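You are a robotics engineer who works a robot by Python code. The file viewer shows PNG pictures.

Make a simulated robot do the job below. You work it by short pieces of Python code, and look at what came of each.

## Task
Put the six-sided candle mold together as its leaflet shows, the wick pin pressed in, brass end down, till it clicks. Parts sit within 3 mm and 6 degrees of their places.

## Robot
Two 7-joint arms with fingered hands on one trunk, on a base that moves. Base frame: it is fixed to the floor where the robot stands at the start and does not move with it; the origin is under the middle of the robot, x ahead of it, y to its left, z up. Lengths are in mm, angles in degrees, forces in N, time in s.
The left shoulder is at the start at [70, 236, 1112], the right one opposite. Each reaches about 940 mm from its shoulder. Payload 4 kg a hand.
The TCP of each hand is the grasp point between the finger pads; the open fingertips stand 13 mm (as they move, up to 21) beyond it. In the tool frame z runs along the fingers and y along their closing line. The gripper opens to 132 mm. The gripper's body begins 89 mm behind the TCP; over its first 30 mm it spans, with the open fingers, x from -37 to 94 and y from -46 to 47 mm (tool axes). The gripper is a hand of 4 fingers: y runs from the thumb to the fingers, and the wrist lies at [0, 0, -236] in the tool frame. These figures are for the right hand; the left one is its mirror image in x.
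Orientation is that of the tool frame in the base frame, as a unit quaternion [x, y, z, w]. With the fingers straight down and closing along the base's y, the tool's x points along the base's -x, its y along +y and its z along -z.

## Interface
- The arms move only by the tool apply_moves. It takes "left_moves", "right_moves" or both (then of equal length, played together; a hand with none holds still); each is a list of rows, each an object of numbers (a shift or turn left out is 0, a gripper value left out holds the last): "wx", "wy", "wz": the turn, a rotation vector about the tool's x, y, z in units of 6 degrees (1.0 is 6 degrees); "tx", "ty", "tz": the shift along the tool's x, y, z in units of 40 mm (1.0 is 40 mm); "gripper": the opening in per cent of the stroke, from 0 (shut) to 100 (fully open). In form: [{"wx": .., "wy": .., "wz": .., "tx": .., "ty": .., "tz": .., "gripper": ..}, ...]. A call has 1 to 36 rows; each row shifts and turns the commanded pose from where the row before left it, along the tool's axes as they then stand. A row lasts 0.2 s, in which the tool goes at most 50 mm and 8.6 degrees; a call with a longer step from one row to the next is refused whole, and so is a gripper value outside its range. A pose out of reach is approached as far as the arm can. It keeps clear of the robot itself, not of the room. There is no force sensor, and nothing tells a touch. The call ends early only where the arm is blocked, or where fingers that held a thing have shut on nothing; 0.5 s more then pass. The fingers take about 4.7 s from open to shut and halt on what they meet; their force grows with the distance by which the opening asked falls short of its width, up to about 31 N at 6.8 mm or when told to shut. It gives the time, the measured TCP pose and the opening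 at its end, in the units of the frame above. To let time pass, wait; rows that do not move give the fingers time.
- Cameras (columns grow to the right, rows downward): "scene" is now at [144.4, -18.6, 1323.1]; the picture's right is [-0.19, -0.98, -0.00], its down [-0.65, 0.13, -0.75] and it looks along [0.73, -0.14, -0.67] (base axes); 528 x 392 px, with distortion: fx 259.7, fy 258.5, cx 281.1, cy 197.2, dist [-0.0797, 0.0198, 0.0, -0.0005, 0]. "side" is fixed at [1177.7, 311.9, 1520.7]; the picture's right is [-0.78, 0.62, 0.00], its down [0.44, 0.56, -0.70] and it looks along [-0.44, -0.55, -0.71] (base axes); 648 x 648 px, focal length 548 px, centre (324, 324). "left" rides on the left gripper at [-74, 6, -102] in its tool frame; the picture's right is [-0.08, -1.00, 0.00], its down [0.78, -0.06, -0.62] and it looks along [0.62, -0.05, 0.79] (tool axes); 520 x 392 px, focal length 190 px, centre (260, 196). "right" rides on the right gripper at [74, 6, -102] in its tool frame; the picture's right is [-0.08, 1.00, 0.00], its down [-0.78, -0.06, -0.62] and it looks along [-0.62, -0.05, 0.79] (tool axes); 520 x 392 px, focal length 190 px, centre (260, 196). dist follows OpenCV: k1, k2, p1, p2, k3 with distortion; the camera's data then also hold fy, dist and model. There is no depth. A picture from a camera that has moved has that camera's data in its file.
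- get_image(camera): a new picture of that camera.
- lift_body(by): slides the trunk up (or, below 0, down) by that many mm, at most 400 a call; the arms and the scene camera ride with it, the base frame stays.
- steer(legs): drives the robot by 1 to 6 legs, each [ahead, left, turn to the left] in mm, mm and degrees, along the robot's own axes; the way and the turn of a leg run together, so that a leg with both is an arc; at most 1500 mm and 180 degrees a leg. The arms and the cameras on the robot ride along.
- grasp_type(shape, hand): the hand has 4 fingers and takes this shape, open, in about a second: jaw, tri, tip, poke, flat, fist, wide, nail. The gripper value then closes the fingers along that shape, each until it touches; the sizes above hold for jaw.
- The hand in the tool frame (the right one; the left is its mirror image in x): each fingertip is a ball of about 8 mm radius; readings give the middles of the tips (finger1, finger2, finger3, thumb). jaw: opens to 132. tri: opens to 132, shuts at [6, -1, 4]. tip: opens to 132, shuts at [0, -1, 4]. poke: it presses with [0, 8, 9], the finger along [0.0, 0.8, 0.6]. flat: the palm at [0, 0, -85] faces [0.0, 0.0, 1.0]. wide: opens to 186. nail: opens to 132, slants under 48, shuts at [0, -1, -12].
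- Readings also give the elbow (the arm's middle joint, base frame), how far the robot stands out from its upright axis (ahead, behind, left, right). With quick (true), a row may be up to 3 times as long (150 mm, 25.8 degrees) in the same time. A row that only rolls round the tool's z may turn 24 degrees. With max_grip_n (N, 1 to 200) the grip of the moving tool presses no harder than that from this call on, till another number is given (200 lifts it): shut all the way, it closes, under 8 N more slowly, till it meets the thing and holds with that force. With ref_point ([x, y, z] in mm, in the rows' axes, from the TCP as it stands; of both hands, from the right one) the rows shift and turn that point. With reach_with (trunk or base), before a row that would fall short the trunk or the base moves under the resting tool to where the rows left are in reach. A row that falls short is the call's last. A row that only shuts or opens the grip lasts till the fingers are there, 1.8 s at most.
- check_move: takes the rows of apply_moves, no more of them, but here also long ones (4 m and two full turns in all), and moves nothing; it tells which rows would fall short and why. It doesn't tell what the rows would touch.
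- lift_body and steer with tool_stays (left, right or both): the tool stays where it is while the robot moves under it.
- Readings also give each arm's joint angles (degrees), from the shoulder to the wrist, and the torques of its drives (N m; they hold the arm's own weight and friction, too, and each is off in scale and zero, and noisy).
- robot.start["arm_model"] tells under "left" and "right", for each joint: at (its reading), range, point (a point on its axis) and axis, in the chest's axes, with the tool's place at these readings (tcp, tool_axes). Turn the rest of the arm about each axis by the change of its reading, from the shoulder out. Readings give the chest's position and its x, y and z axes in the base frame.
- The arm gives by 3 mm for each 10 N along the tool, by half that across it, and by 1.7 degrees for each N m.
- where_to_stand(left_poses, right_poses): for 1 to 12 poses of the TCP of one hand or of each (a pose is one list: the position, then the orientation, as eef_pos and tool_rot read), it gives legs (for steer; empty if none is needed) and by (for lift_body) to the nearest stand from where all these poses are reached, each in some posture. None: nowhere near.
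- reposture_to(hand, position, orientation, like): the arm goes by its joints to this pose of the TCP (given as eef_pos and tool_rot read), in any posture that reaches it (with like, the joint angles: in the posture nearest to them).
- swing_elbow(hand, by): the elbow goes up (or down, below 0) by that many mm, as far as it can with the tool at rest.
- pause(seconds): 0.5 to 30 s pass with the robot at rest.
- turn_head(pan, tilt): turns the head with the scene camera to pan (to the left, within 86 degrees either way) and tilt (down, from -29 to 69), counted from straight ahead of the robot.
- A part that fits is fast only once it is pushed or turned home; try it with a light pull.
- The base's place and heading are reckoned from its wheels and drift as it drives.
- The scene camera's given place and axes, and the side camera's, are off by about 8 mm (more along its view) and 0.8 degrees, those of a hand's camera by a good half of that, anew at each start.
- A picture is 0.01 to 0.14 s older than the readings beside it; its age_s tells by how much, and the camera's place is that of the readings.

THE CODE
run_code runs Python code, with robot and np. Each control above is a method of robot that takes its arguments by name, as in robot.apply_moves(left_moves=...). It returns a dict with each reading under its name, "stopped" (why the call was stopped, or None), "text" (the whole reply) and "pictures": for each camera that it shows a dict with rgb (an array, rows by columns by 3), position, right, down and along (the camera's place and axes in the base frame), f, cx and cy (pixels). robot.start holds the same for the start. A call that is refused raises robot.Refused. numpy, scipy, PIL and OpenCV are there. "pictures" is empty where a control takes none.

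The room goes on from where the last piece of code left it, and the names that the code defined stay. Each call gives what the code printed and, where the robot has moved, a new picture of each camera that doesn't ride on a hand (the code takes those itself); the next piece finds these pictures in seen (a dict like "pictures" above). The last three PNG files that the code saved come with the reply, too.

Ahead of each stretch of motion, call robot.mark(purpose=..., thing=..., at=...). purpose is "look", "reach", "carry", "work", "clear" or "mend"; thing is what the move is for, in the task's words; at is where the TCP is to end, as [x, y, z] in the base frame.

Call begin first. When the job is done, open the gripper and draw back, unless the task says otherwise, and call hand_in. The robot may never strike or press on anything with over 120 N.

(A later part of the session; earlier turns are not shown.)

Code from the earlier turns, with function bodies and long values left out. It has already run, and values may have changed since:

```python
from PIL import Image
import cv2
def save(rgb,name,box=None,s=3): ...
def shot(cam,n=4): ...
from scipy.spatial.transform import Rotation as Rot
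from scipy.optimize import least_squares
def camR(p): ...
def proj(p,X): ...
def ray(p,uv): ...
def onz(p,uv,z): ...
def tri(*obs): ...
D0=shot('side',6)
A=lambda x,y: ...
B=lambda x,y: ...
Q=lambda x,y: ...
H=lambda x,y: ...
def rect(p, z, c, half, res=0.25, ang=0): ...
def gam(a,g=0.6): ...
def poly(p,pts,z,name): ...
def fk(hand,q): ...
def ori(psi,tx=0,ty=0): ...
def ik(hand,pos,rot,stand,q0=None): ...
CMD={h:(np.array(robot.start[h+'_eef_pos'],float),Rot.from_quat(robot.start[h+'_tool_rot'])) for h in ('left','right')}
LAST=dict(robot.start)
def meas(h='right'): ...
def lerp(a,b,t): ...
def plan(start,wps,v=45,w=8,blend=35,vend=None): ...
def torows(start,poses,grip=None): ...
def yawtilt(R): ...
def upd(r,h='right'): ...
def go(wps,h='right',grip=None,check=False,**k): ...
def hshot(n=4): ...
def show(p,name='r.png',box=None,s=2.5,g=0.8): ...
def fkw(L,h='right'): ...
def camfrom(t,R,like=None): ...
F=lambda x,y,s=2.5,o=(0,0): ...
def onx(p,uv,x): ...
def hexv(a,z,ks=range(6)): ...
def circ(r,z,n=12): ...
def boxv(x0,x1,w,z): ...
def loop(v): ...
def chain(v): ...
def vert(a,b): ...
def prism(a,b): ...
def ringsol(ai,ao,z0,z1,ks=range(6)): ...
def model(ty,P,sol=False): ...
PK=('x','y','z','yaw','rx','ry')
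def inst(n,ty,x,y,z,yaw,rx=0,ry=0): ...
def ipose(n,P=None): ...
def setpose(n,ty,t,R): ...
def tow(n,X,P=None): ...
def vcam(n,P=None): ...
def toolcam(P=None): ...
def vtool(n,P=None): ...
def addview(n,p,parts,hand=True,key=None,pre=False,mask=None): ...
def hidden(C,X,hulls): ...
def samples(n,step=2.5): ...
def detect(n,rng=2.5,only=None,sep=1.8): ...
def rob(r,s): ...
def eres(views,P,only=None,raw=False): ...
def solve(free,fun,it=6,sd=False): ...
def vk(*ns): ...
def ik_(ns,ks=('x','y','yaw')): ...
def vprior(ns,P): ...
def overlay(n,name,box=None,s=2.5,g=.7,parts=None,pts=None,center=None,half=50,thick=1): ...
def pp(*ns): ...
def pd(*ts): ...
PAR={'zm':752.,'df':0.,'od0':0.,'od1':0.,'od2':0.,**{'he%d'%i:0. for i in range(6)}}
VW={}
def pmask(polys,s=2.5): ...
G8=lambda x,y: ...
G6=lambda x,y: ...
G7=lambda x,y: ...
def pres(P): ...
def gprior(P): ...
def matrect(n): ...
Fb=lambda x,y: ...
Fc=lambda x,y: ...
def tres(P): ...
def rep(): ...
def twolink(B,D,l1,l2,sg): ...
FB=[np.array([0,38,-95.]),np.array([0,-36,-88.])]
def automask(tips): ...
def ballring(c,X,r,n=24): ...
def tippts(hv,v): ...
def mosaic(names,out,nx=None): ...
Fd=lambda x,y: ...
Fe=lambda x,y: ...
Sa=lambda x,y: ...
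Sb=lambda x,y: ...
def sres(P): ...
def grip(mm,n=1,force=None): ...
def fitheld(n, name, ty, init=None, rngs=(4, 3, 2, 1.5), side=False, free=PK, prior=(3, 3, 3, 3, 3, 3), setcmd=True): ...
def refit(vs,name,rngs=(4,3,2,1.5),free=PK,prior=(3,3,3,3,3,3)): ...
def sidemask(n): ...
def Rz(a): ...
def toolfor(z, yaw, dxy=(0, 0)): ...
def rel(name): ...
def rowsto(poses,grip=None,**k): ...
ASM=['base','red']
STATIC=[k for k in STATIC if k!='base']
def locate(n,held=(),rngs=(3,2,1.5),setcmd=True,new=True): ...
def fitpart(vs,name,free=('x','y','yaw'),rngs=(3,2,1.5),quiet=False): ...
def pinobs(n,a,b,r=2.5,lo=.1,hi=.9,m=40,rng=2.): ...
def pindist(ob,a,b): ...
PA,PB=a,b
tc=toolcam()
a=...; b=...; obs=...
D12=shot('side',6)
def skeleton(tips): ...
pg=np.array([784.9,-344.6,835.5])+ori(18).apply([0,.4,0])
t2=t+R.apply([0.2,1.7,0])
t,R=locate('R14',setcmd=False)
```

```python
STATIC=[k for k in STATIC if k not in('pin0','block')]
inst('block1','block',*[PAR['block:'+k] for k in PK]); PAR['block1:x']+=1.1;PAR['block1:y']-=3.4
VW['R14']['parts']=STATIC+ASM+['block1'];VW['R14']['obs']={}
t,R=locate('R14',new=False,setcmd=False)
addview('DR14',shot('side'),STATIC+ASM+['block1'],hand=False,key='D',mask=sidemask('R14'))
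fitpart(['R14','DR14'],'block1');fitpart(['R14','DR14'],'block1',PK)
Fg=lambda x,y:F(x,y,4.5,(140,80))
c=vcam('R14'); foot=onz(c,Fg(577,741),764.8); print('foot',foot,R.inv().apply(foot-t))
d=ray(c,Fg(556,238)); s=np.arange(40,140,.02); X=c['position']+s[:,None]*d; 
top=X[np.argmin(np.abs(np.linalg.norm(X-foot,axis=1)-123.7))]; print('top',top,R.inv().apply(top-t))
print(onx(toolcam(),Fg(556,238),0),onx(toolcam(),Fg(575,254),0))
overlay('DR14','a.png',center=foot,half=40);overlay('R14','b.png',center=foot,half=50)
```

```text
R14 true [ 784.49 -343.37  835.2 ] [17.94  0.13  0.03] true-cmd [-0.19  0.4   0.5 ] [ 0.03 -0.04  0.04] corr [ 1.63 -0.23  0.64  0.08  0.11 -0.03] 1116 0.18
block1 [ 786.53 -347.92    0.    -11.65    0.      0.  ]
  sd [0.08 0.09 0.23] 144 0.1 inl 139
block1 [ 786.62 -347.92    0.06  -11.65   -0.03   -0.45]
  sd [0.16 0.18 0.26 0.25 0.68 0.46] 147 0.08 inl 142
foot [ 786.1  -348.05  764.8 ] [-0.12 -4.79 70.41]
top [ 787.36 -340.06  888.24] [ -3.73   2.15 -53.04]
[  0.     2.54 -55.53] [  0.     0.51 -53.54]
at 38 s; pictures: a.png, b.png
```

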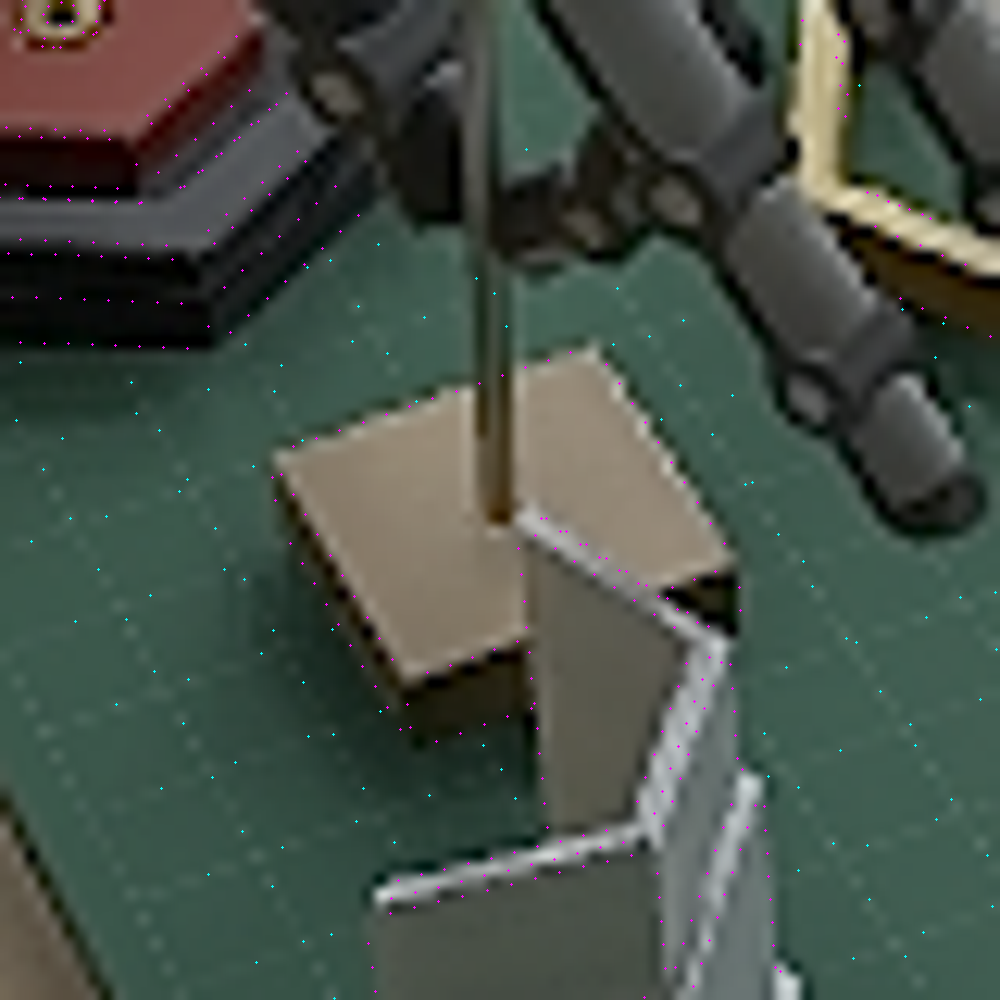

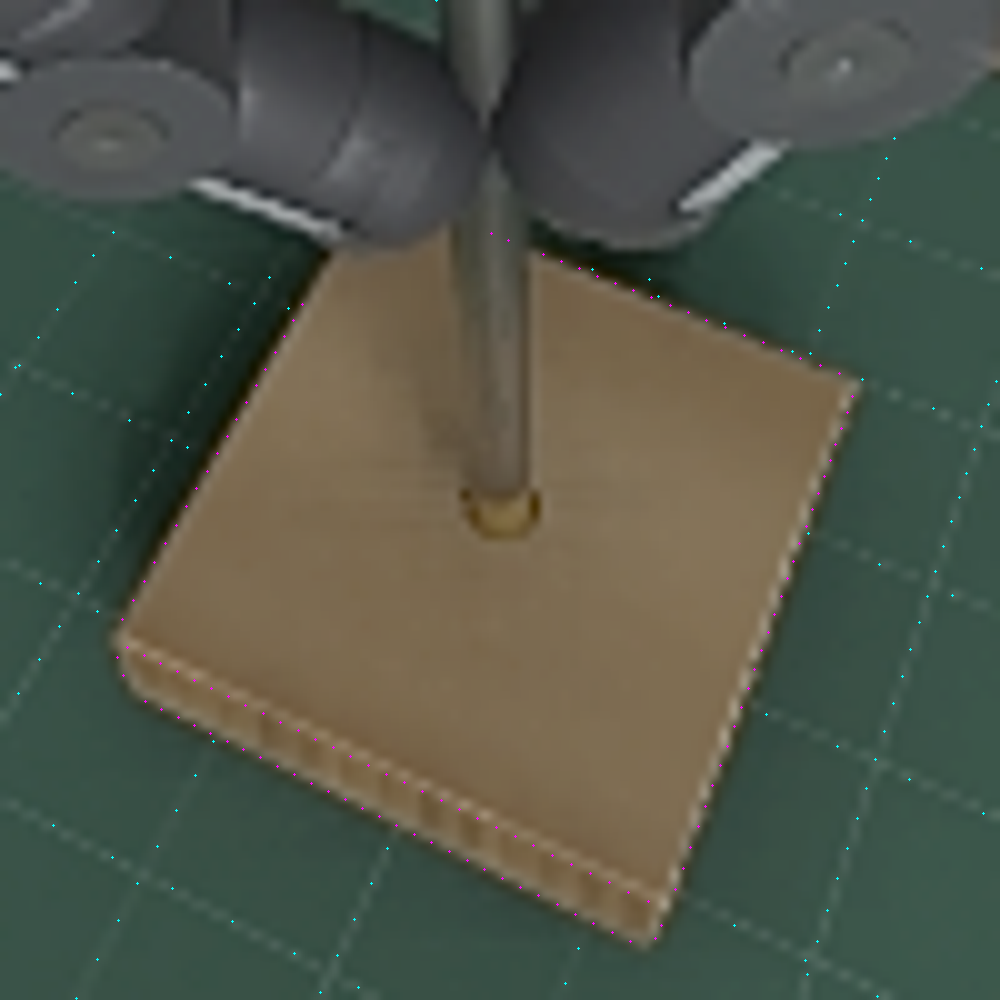

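```python
inst('block1','block',786.55,-347.92,0,-11.65)
def rot2(a,b):
    a=np.array(a,float)/np.linalg.norm(a);b=np.array(b,float)/np.linalg.norm(b); ax=np.cross(a,b); s=np.linalg.norm(ax); return Rot.from_rotvec(ax/max(s,1e-12)*np.arctan2(s,a@b))
ft=np.array([-.1,-4.8,70.4]); tp=np.array([0,2.54,-55.5])
t,R=vtool('R14'); CMD['right']=(t,R)
R2_=rot2(R.apply(tp-ft),[0,0,1])*R
at=lambda X:(np.array(X,float)-R2_.apply(ft),R2_)
f0=t+R.apply(ft); bc=ipose('base')[0]
robot.mark(purpose="carry",thing="wick pin",at=[float(x) for x in at(bc+[0,0,24])[0]])
first=[]
for k,z in ((.4,1.5),(.8,4),(1,8),(1,14),(1,22)):
    Rk=lerp((t,R),(t,R2_),k)[1]; first.append((f0+[0,0,z]-Rk.apply(ft),Rk))
ps=first+plan(first[-1],[at(f0+[0,0,55]),at(bc+[0,0,70]),at(bc+[0,0,50])],v=28,blend=20)
r=rowsto(ps)
t,R=locate('R15',['block1'],setcmd=False); fitpart(['R15'],'block1')
addview('DR15',shot('side',6),STATIC+ASM,hand=False,key='D')
pts=[t+R.apply(ft+(tp-ft)*k) for k in np.linspace(0,1,10)]
overlay('R15','a.png',(140,80,400,320),4.5,parts=[],pts=pts);overlay('DR15','b.png',center=pts[2],half=40,parts=[],pts=pts);overlay('R15','c.png',center=pts[0],half=25,parts=[],pts=[bc+[0,0,24]])
```

```text
t 41.6 stopped None right pos [ 780.9 -483.8  869.8] yaw/tilt [17.96 -3.24 -0.05] err [-0.03 -0.26  0.41] [-0.06 -0.12  0.02] gap 1.1
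  q [112.8, 59.1, -131.7, 74.1, -72.0, 20.2, -4.4] tq [19.2, -4.5, 7.67, -2.79, 0.03, -0.07, 0.05] elbow [505.9, -483.5, 1256.0] chest [246.3, 37.1, 1198.4]
  tips [[23.2, 78.4, 3.3], [0.5, 7.3, 5.0], [-22.5, 78.1, 3.1], [-0.8, -10.1, 2.9]]
R15 true [ 782.12 -484.32  868.73] [17.92 -3.38  0.18] true-cmd [ 1.19 -0.79 -0.66] [ 0.    0.14 -0.01] corr [-0.06 -0.42 -1.67  0.09  0.09 -0.15] 1144 0.17
block1 [ 786.55 -347.85    0.    -11.65    0.      0.  ]
  sd [0.22 0.16 0.49] 53 0.08 inl 50
at 42 s; pictures: scene, side, a.png, b.png, c.png
```

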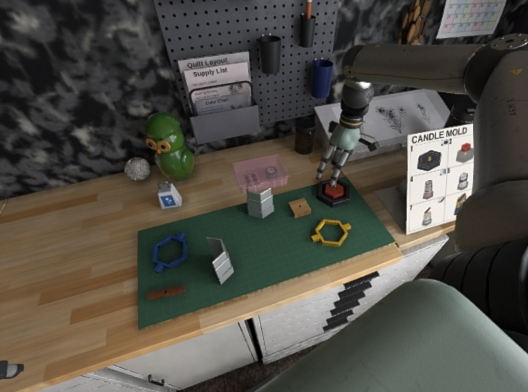

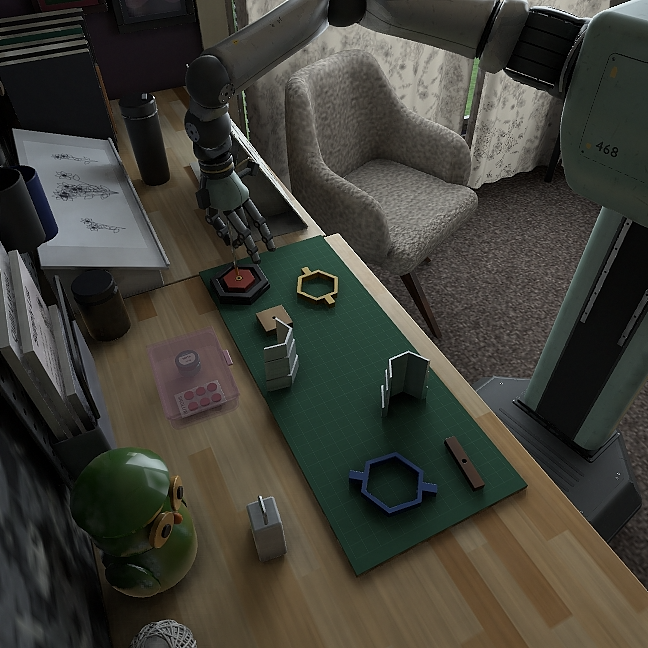

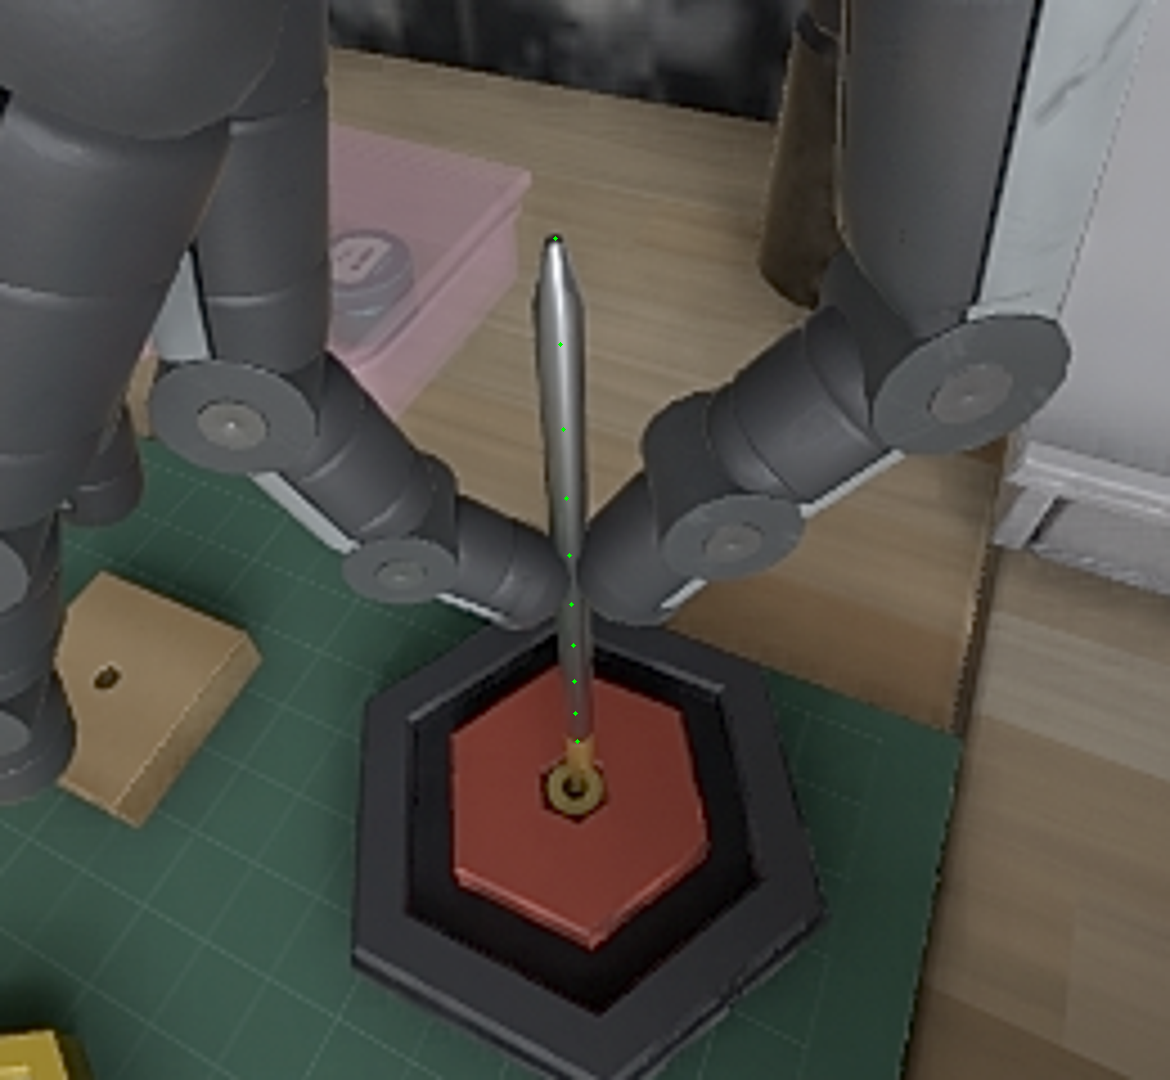

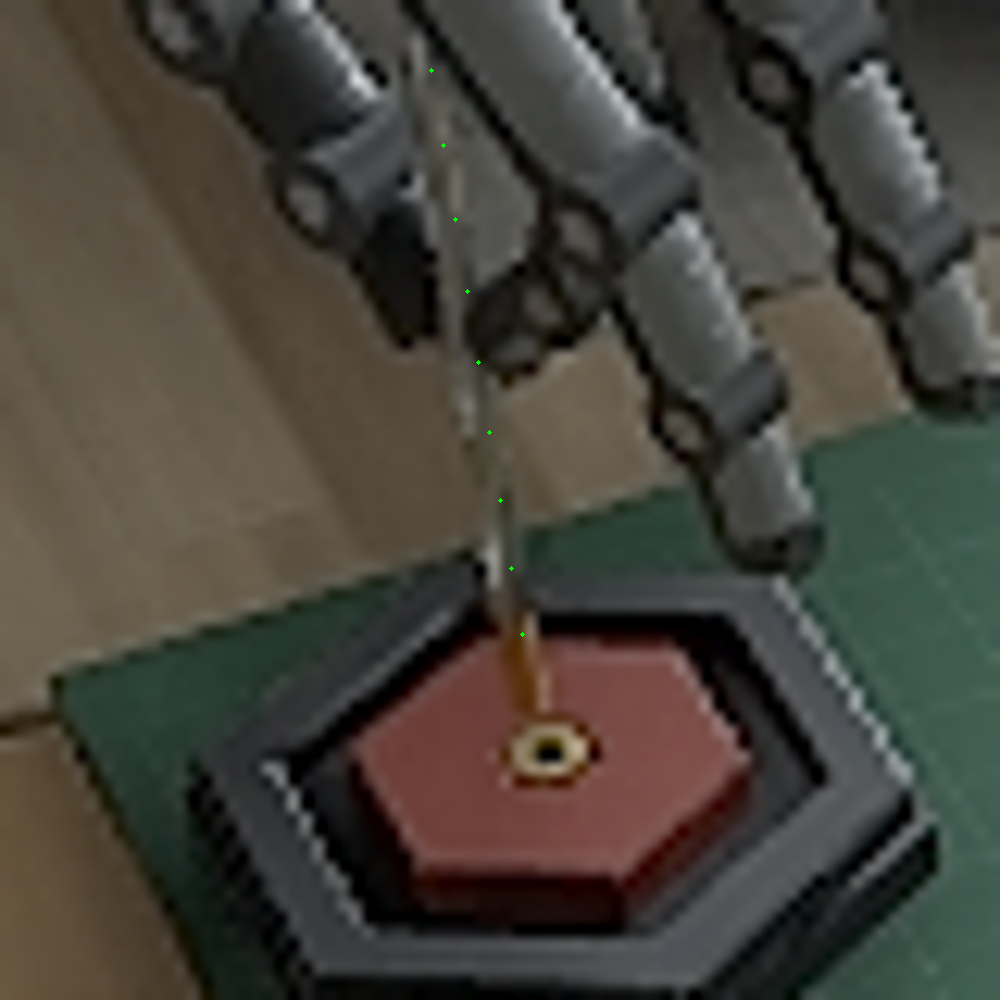

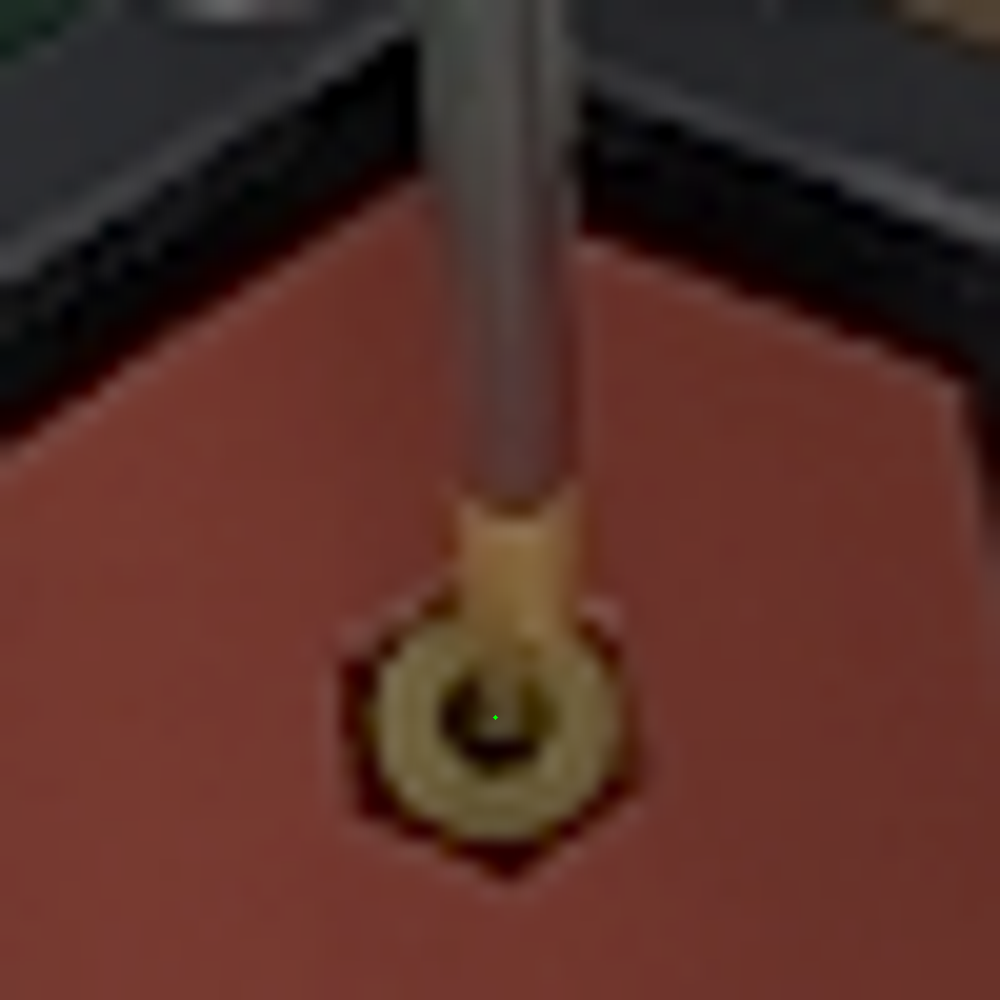

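```python
def strip(n,a,b,img=None,wmm=9,lo=-.25,hi=1.05,res=.1,m=260):
    c=vcam(n); nn=np.cross(b-a,a-c['position']); nn/=np.linalg.norm(nn)
    s=np.arange(-wmm,wmm+1e-6,res); k=np.linspace(hi,lo,m); X=a+(b-a)*k[:,None,None]+s[None,:,None]*nn
    uv=(proj(c,X)-.5).astype(np.float32); im=VW[n]['p']['rgb'] if img is None else img
    return cv2.remap(im.astype(np.float32),uv[...,0],uv[...,1],cv2.INTER_CUBIC),s,k,nn
def stripimg(*S,name='a.png'):
    o=[]
    for I,s,k,nn in S:
        J=cv2.resize(gam(np.clip(I,0,255),.6),None,fx=1.5,fy=4,interpolation=cv2.INTER_LINEAR)
        for x in(-2.5,0,2.5): J[::8,int((np.interp(x,s,np.arange(len(s)))+.5)*1.5)]=(0,255,0)
        for kk in(0,1): J[int((np.interp(-kk,-k,np.arange(len(k)))+.5)*4),::4]=(0,255,255)
        o.append(J); o.append(J[:,:6]*0)
    Image.fromarray(np.concatenate(o,1)).save(name)
t,R=vtool('R15'); a=t+R.apply(ft); b=t+R.apply([-3.7,2.15,-53])
s1=strip('R15',a,b); s2=strip('DR15',a,b); s3=strip('DR15',a,b,D0['rgb']); s4=strip('DR15',a,b,D12['rgb'])
df=(np.abs(s2[0]-s4[0])*3,)+s2[1:]
t4,R4=vtool('R14'); a4=t4+R4.apply(ft); b4=t4+R4.apply([-3.7,2.15,-53])
a0=np.array([784.9,-344.6,764.8])
stripimg(s1,s2,df,strip('DR14',a4,b4),strip('D0',a0,a0+[0,0,123.7]),strip('R13',a0,a0+[0,0,123.7])); print(s1[3],s2[3],a,b)
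```

```text
[-0.24  0.97  0.  ] [ 0.9  -0.43 -0.03] [ 782.21 -484.97  798.17] [ 786.1  -484.07  921.75]
at 42 s; pictures: a.png
```

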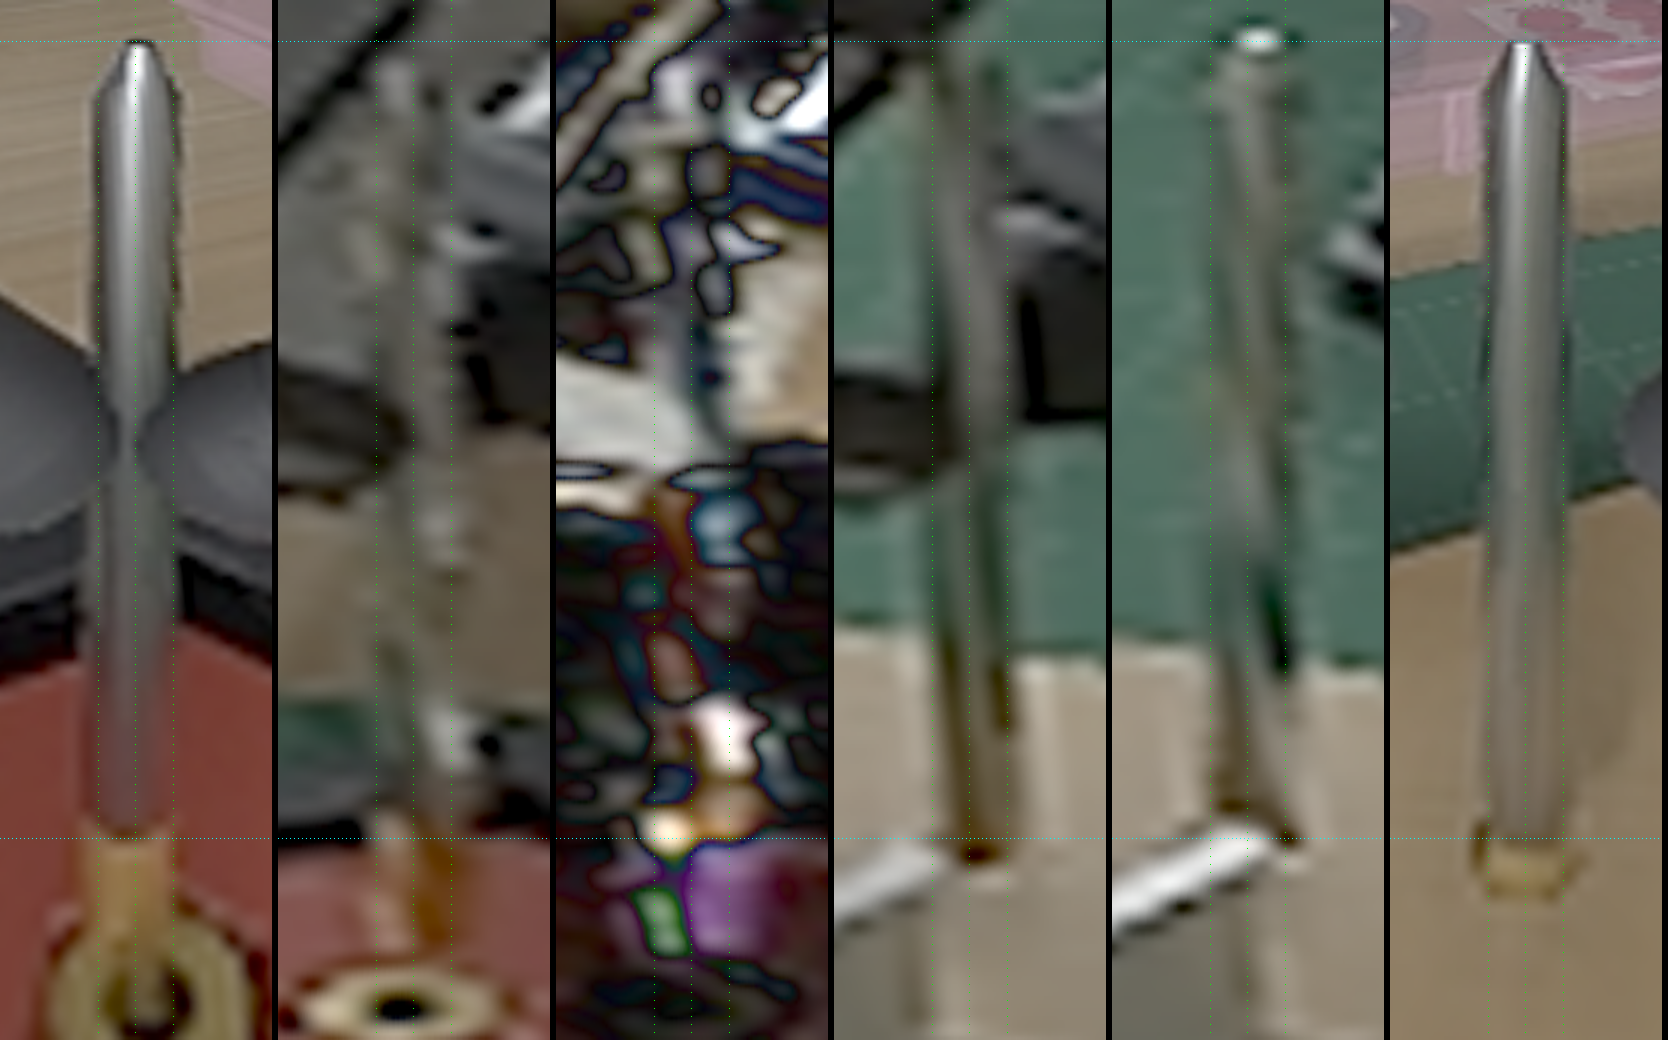

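```python
STATIC.append('block1')
t,R=vtool('R15'); CMD['right']=(t,R)
a=np.array([782.28,-485.52,798.2]); b=np.array([785.6,-484.2,922.0]); u=(b-a)/np.linalg.norm(b-a)
PT=R.inv().apply(b-t); PB_=R.inv().apply(b-140*u-t); print(PT,PB_)
def pinpose(z,dxy=(0,0),R0=None):
    R0=R0 or CMD['right'][1]; Rn=rot2(R0.apply(PT-PB_),[0,0,1])*R0
    return ipose('base')[0]+[dxy[0],dxy[1],z]-Rn.apply(PB_),Rn
r=go([pinpose(25.5)],v=8,w=2)
def pinview(n):
    t,R=locate(n,setcmd=False); addview('D'+n,shot('side',6),STATIC+ASM,hand=False,key='D'); fitpart([n],'base')
    a=t+R.apply(PB_); b=t+R.apply(PT); print('tip rel',a-ipose('base')[0],'top rel',b-ipose('base')[0])
    s2=strip('D'+n,a,b,lo=-.12); s4=strip('D'+n,a,b,D12['rgb'],lo=-.12)
    stripimg(strip(n,a,b,lo=-.12),s2,(np.abs(s2[0]-s4[0])*3,)+s2[1:])
    overlay(n,'b.png',(190,110,340,300),6,parts=[],pts=[a,b,ipose('base')[0]+[0,0,24]])
pinview('R16')
```

```text
[ -3.18   2.19 -53.25] [ 0.42 -6.33 86.45]
t 42.6 stopped None right pos [ 778.7 -483.8  862.3] yaw/tilt [18.01 -3.48 -1.48] err [-0.43 -0.06  1.32] [-0.01 -0.01 -0.01] gap 1.1
  q [112.6, 61.4, -131.1, 76.5, -70.2, 18.7, -3.8] tq [18.2, -5.56, 8.0, -3.03, 0.1, 0.09, 0.0] elbow [498.5, -488.2, 1249.6] chest [246.1, 37.0, 1198.4]
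  tips [[23.2, 78.4, 3.3], [0.5, 7.3, 5.0], [-22.5, 78.1, 3.1], [-0.8, -10.1, 2.9]]
R16 true [ 778.34 -483.25  861.21] [18.05 -3.6  -1.48] true-cmd [-0.8   0.49  0.23] [0.1  0.03 0.02] corr [-0.19 -0.54  0.63  0.07  0.11 -0.06] 1217 0.14
base [ 781.09 -484.26    0.    -12.11    0.      0.  ]
  sd [0.06 0.08 0.17] 337 0.19 inl 210
tip rel [-0.76  0.72 25.73] top rel [ -0.68   0.47 165.72]
at 43 s; pictures: scene, side, a.png, b.png
```

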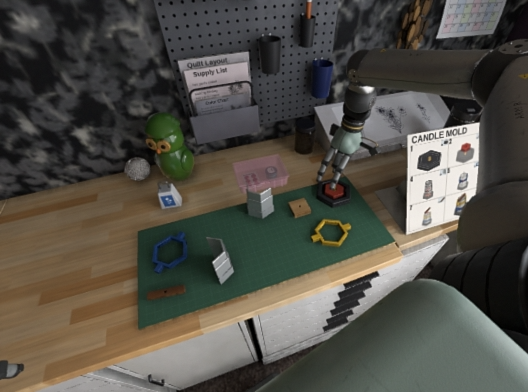

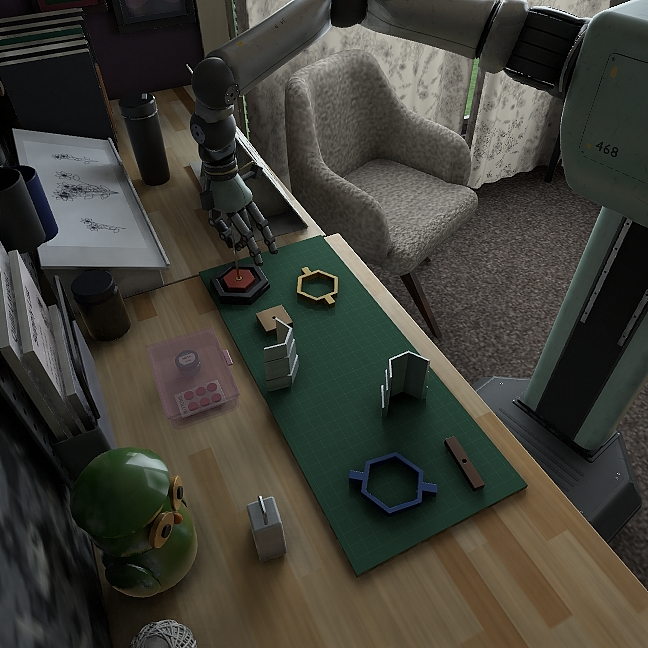

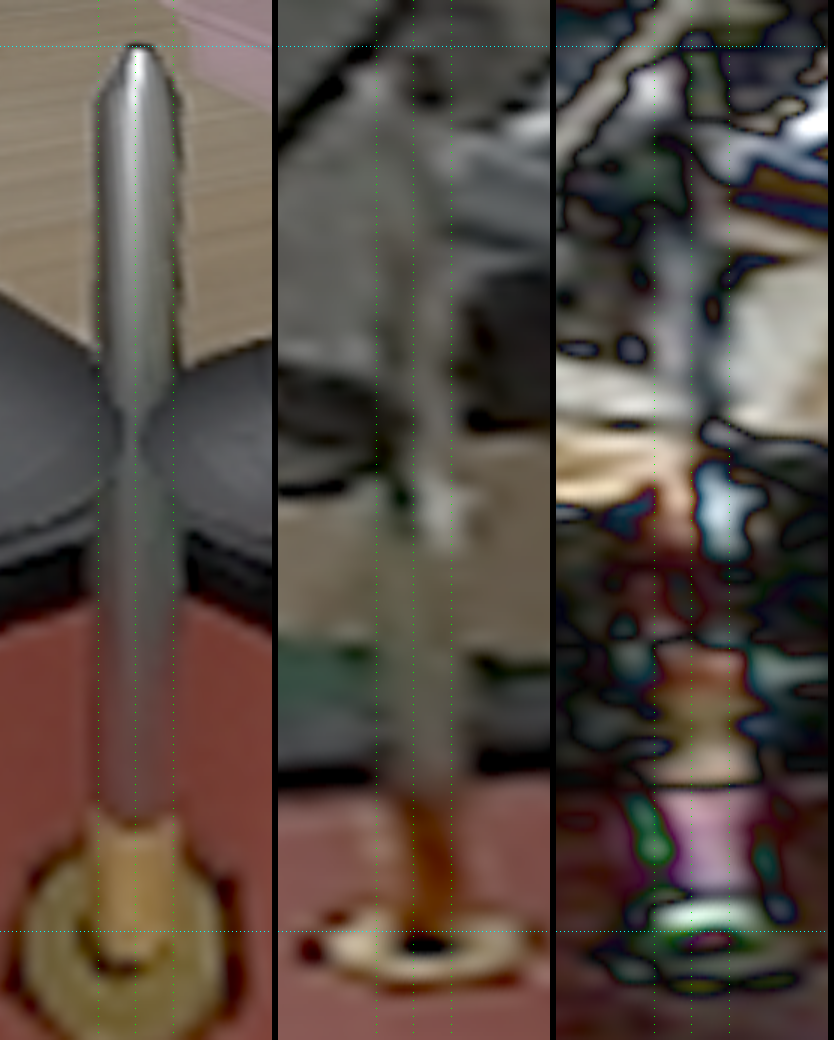

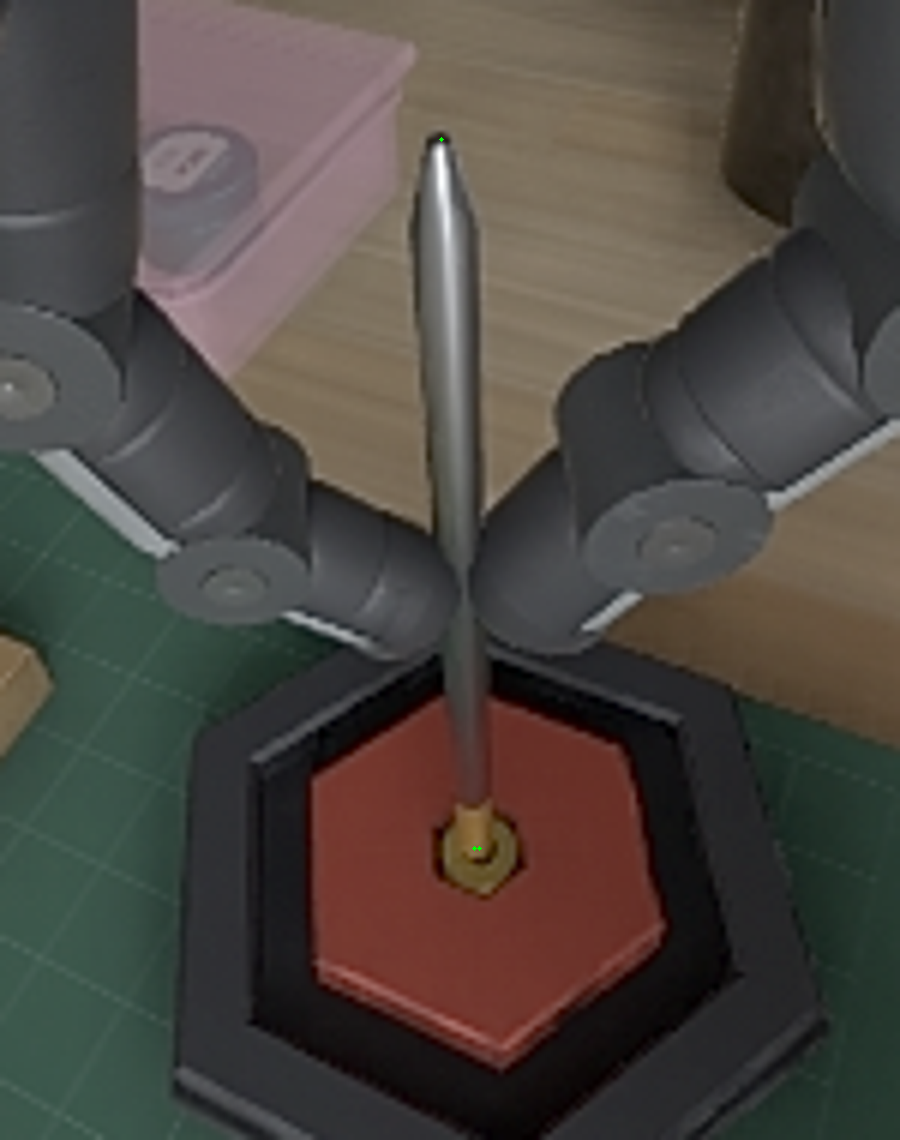

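```python
t,R=CMD['right']
robot.mark(purpose="work",thing="wick pin",at=[float(x) for x in t+[0,-.8,-15]])
t1=t+[.15,-.8,0]
r=rowsto([(t1+[0,0,-z],R) for z in (0.3,1.5,3.5,6,8.5)])
pinview('R17')
```

```text
t 44.1 stopped None right pos [ 778.1 -484.2  852.9] yaw/tilt [18.01 -3.48 -1.48] err [-1.18  0.34  0.42] [-0.01 -0.01 -0.01] gap 1.1
  q [109.5, 61.9, -128.1, 75.6, -70.6, 17.5, -4.7] tq [18.63, -4.24, 7.94, -2.42, 0.12, -0.06, 0.06] elbow [497.0, -493.5, 1243.0] chest [248.0, 37.6, 1199.2]
  tips [[23.2, 78.4, 3.3], [0.5, 7.3, 5.0], [-22.5, 78.1, 3.1], [-0.8, -10.1, 2.9]]
R17 true [ 778.64 -484.29  852.23] [18.05 -3.59 -1.43] true-cmd [-0.64  0.25 -0.25] [0.08 0.08 0.03] corr [-0.29  0.45  0.11  0.04  0.16 -0.1 ] 1223 0.15
base [ 781.1  -484.3     0.    -12.21    0.      0.  ]
  sd [0.05 0.08 0.16] 321 0.22 inl 199
tip rel [-0.52 -0.3  16.74] top rel [ -0.34  -0.51 156.74]
at 44 s; pictures: scene, side, a.png, b.png
```

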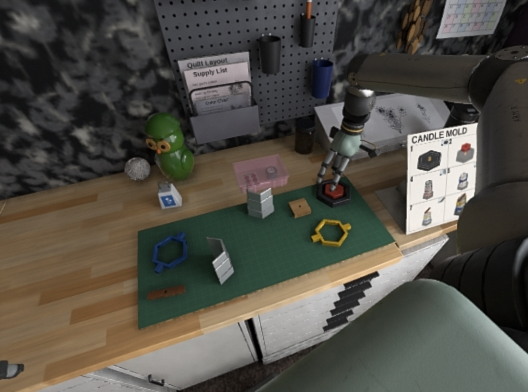

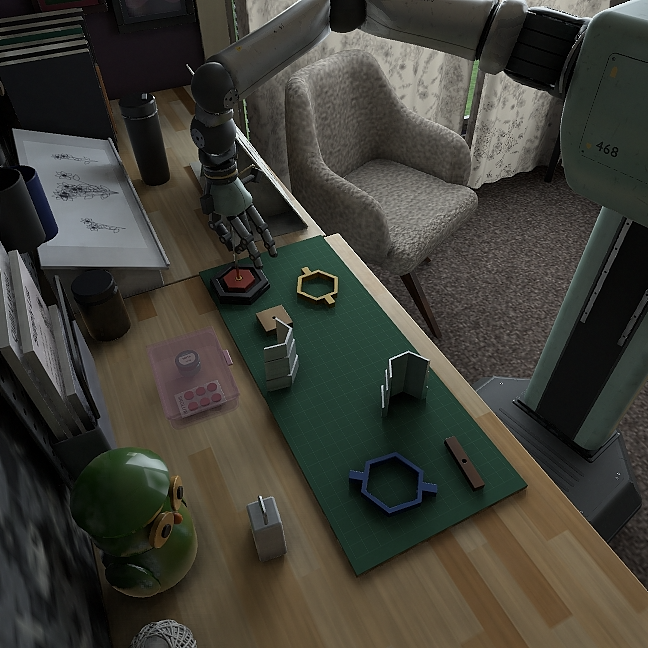

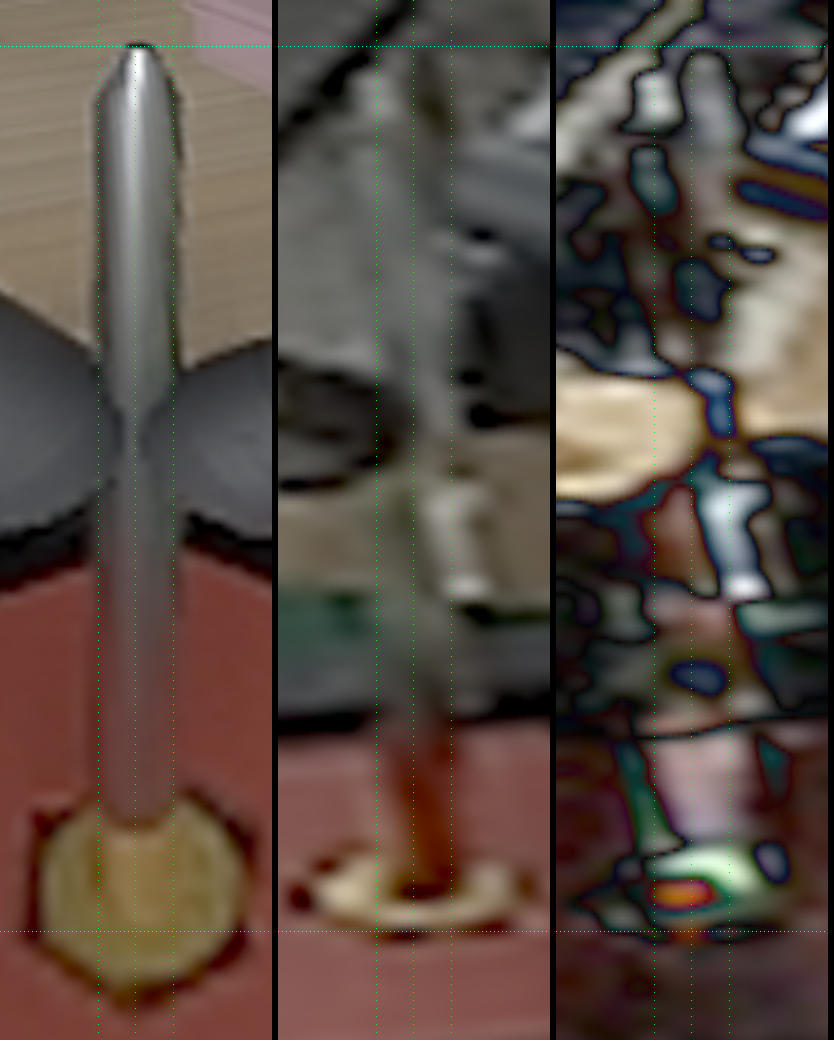

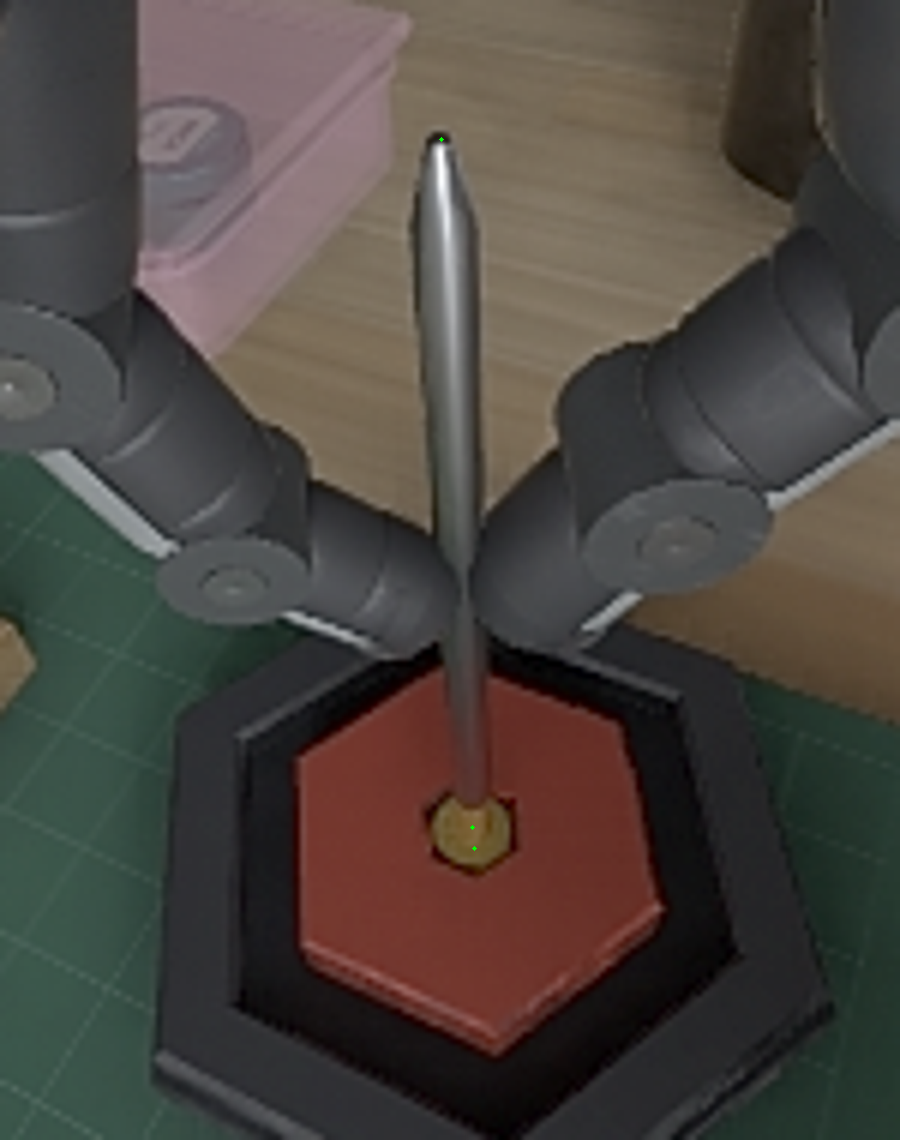

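```python
def jac(q):
    t,R,_=fk('right',q); J=[]
    for i in range(7):
        d=np.array(q,float); d[i]+=.01; J.append((fk('right',d)[0]-t)/np.radians(.01)/1000)
    return np.array(J)
TQ0=np.array(LAST['right_joint torques'])
def force():
    J=jac(LAST['right_joint angles']); w=1/np.array([.6,1,.4,.4,.12,.12,.1]); d=np.array(LAST['right_joint torques'])-TQ0
    return -np.linalg.lstsq(J*w[:,None],d*w,rcond=None)[0]
t,R=CMD['right']
r=rowsto([(t+[0,0,-z],R) for z in (1.5,3,4.5,6)]); print('force on hand',force())
pinview('R18')
```

```text
t 45.2 stopped None right pos [ 779.3 -483.3  847.6] yaw/tilt [18.01 -3.48 -1.48] err [0.02 1.24 1.12] [-0.01 -0.01 -0.01] gap 1.1
  q [108.8, 61.8, -128.0, 75.4, -69.9, 17.4, -4.6] tq [17.69, -4.4, 7.55, -2.78, 0.02, -0.02, 0.02] elbow [498.9, -488.9, 1239.1] chest [247.7, 37.7, 1199.2]
  tips [[23.2, 78.4, 3.3], [0.5, 7.3, 5.0], [-22.5, 78.1, 3.1], [-0.8, -10.1, 2.9]]
force on hand [0.28 0.06 1.15]
R18 true [ 779.09 -483.64  847.43] [18.07 -3.56 -1.5 ] true-cmd [-0.2   0.9   0.95] [ 0.07 -0.    0.05] corr [-0.09  0.1  -0.18  0.06  0.06 -0.07] 1212 0.16
base [ 781.13 -484.27    0.    -12.24    0.      0.  ]
  sd [0.05 0.08 0.16] 319 0.22 inl 195
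tip rel [ 0.01  0.3  11.95] top rel [  0.     0.13 151.95]
at 45 s; pictures: scene, side, a.png, b.png
```

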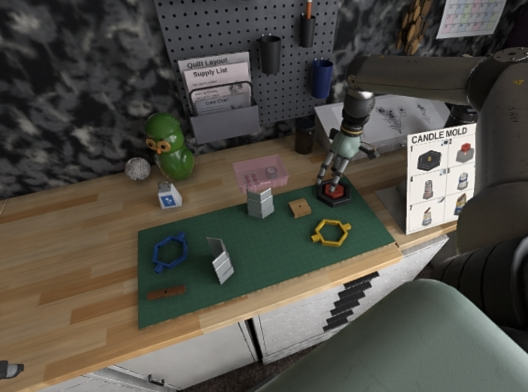

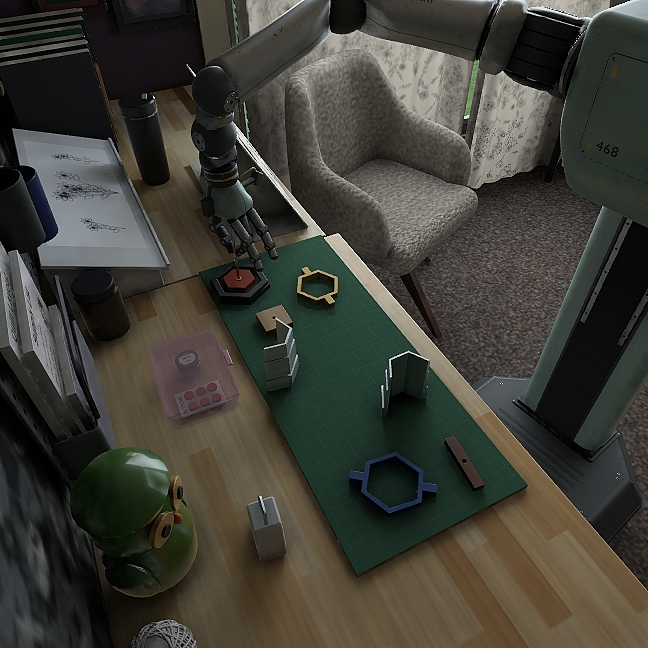

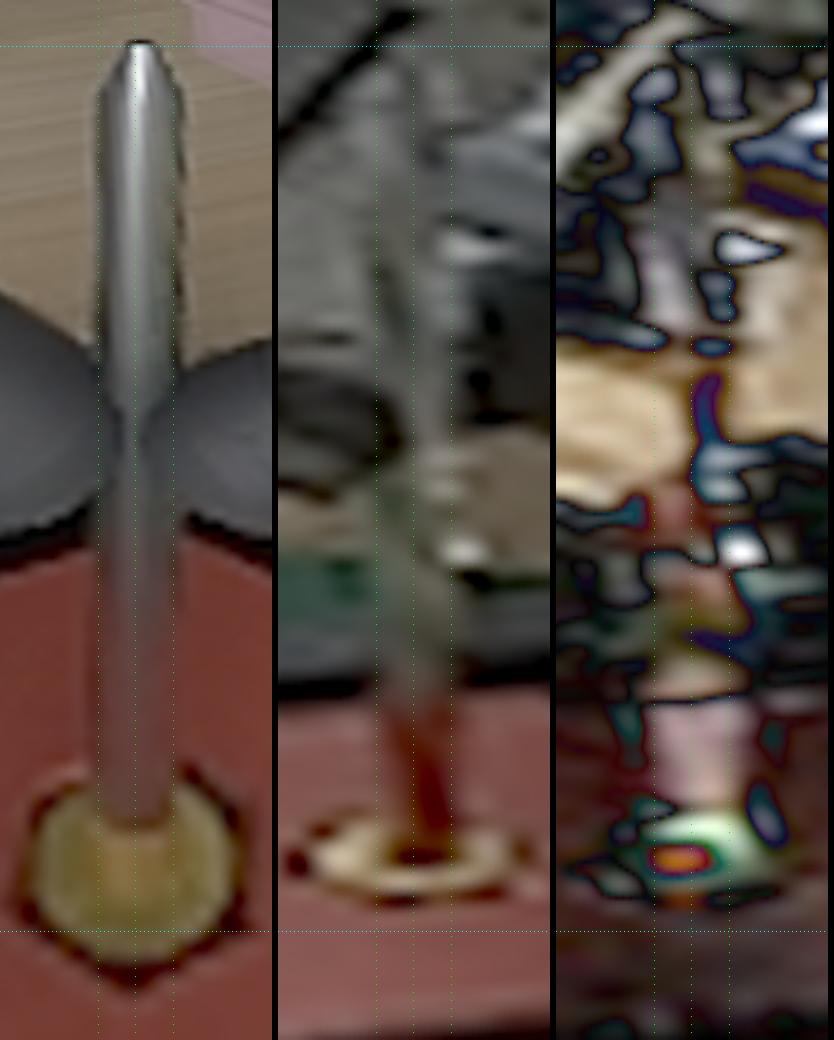

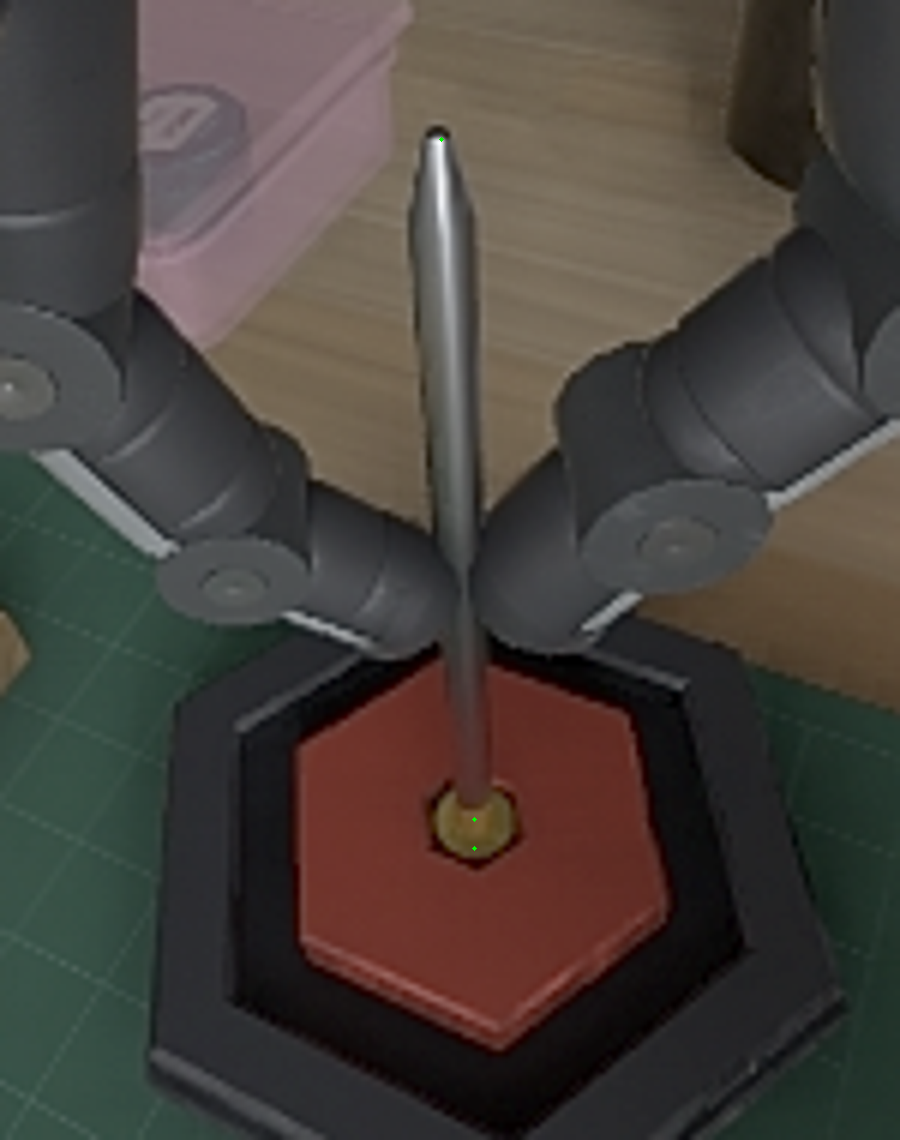

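```python
t,R=CMD['right']
r=rowsto([(t+[0,0,-z],R) for z in (1.2,2.5,3.8,5,5)]); print('force on hand',force())
pinview('R19')
```

```text
t 46.3 stopped None right pos [ 778.4 -483.   845.7] yaw/tilt [18.01 -3.46 -1.59] err [-0.88  1.54  4.22] [ 0.01 -0.12 -0.02] gap 2.1
  q [108.3, 61.7, -127.9, 75.2, -69.5, 17.3, -4.6] tq [15.57, -4.53, 6.8, -1.61, 0.38, 0.22, -0.05] elbow [495.6, -492.0, 1243.1] chest [245.3, 37.1, 1198.7]
  tips [[23.2, 78.4, 3.3], [0.5, 7.3, 5.0], [-22.5, 78.1, 3.1], [-0.8, -9.1, 3.1]]
force on hand [-0.69 -1.69  6.64]
R19 true [ 779.07 -484.11  844.95] [18.03 -3.51 -1.61] true-cmd [-0.22  0.43  3.47] [ 0.06 -0.12  0.  ] corr [ 0.75  0.01 -0.72 -0.02  0.05 -0.  ] 1219 0.16
base [ 781.14 -484.26    0.    -12.12    0.      0.  ]
  sd [0.05 0.07 0.15] 327 0.22 inl 205
tip rel [ 0.17 -0.2   9.47] top rel [ -0.14  -0.35 149.47]
at 46 s; pictures: scene, side, a.png, b.png
```

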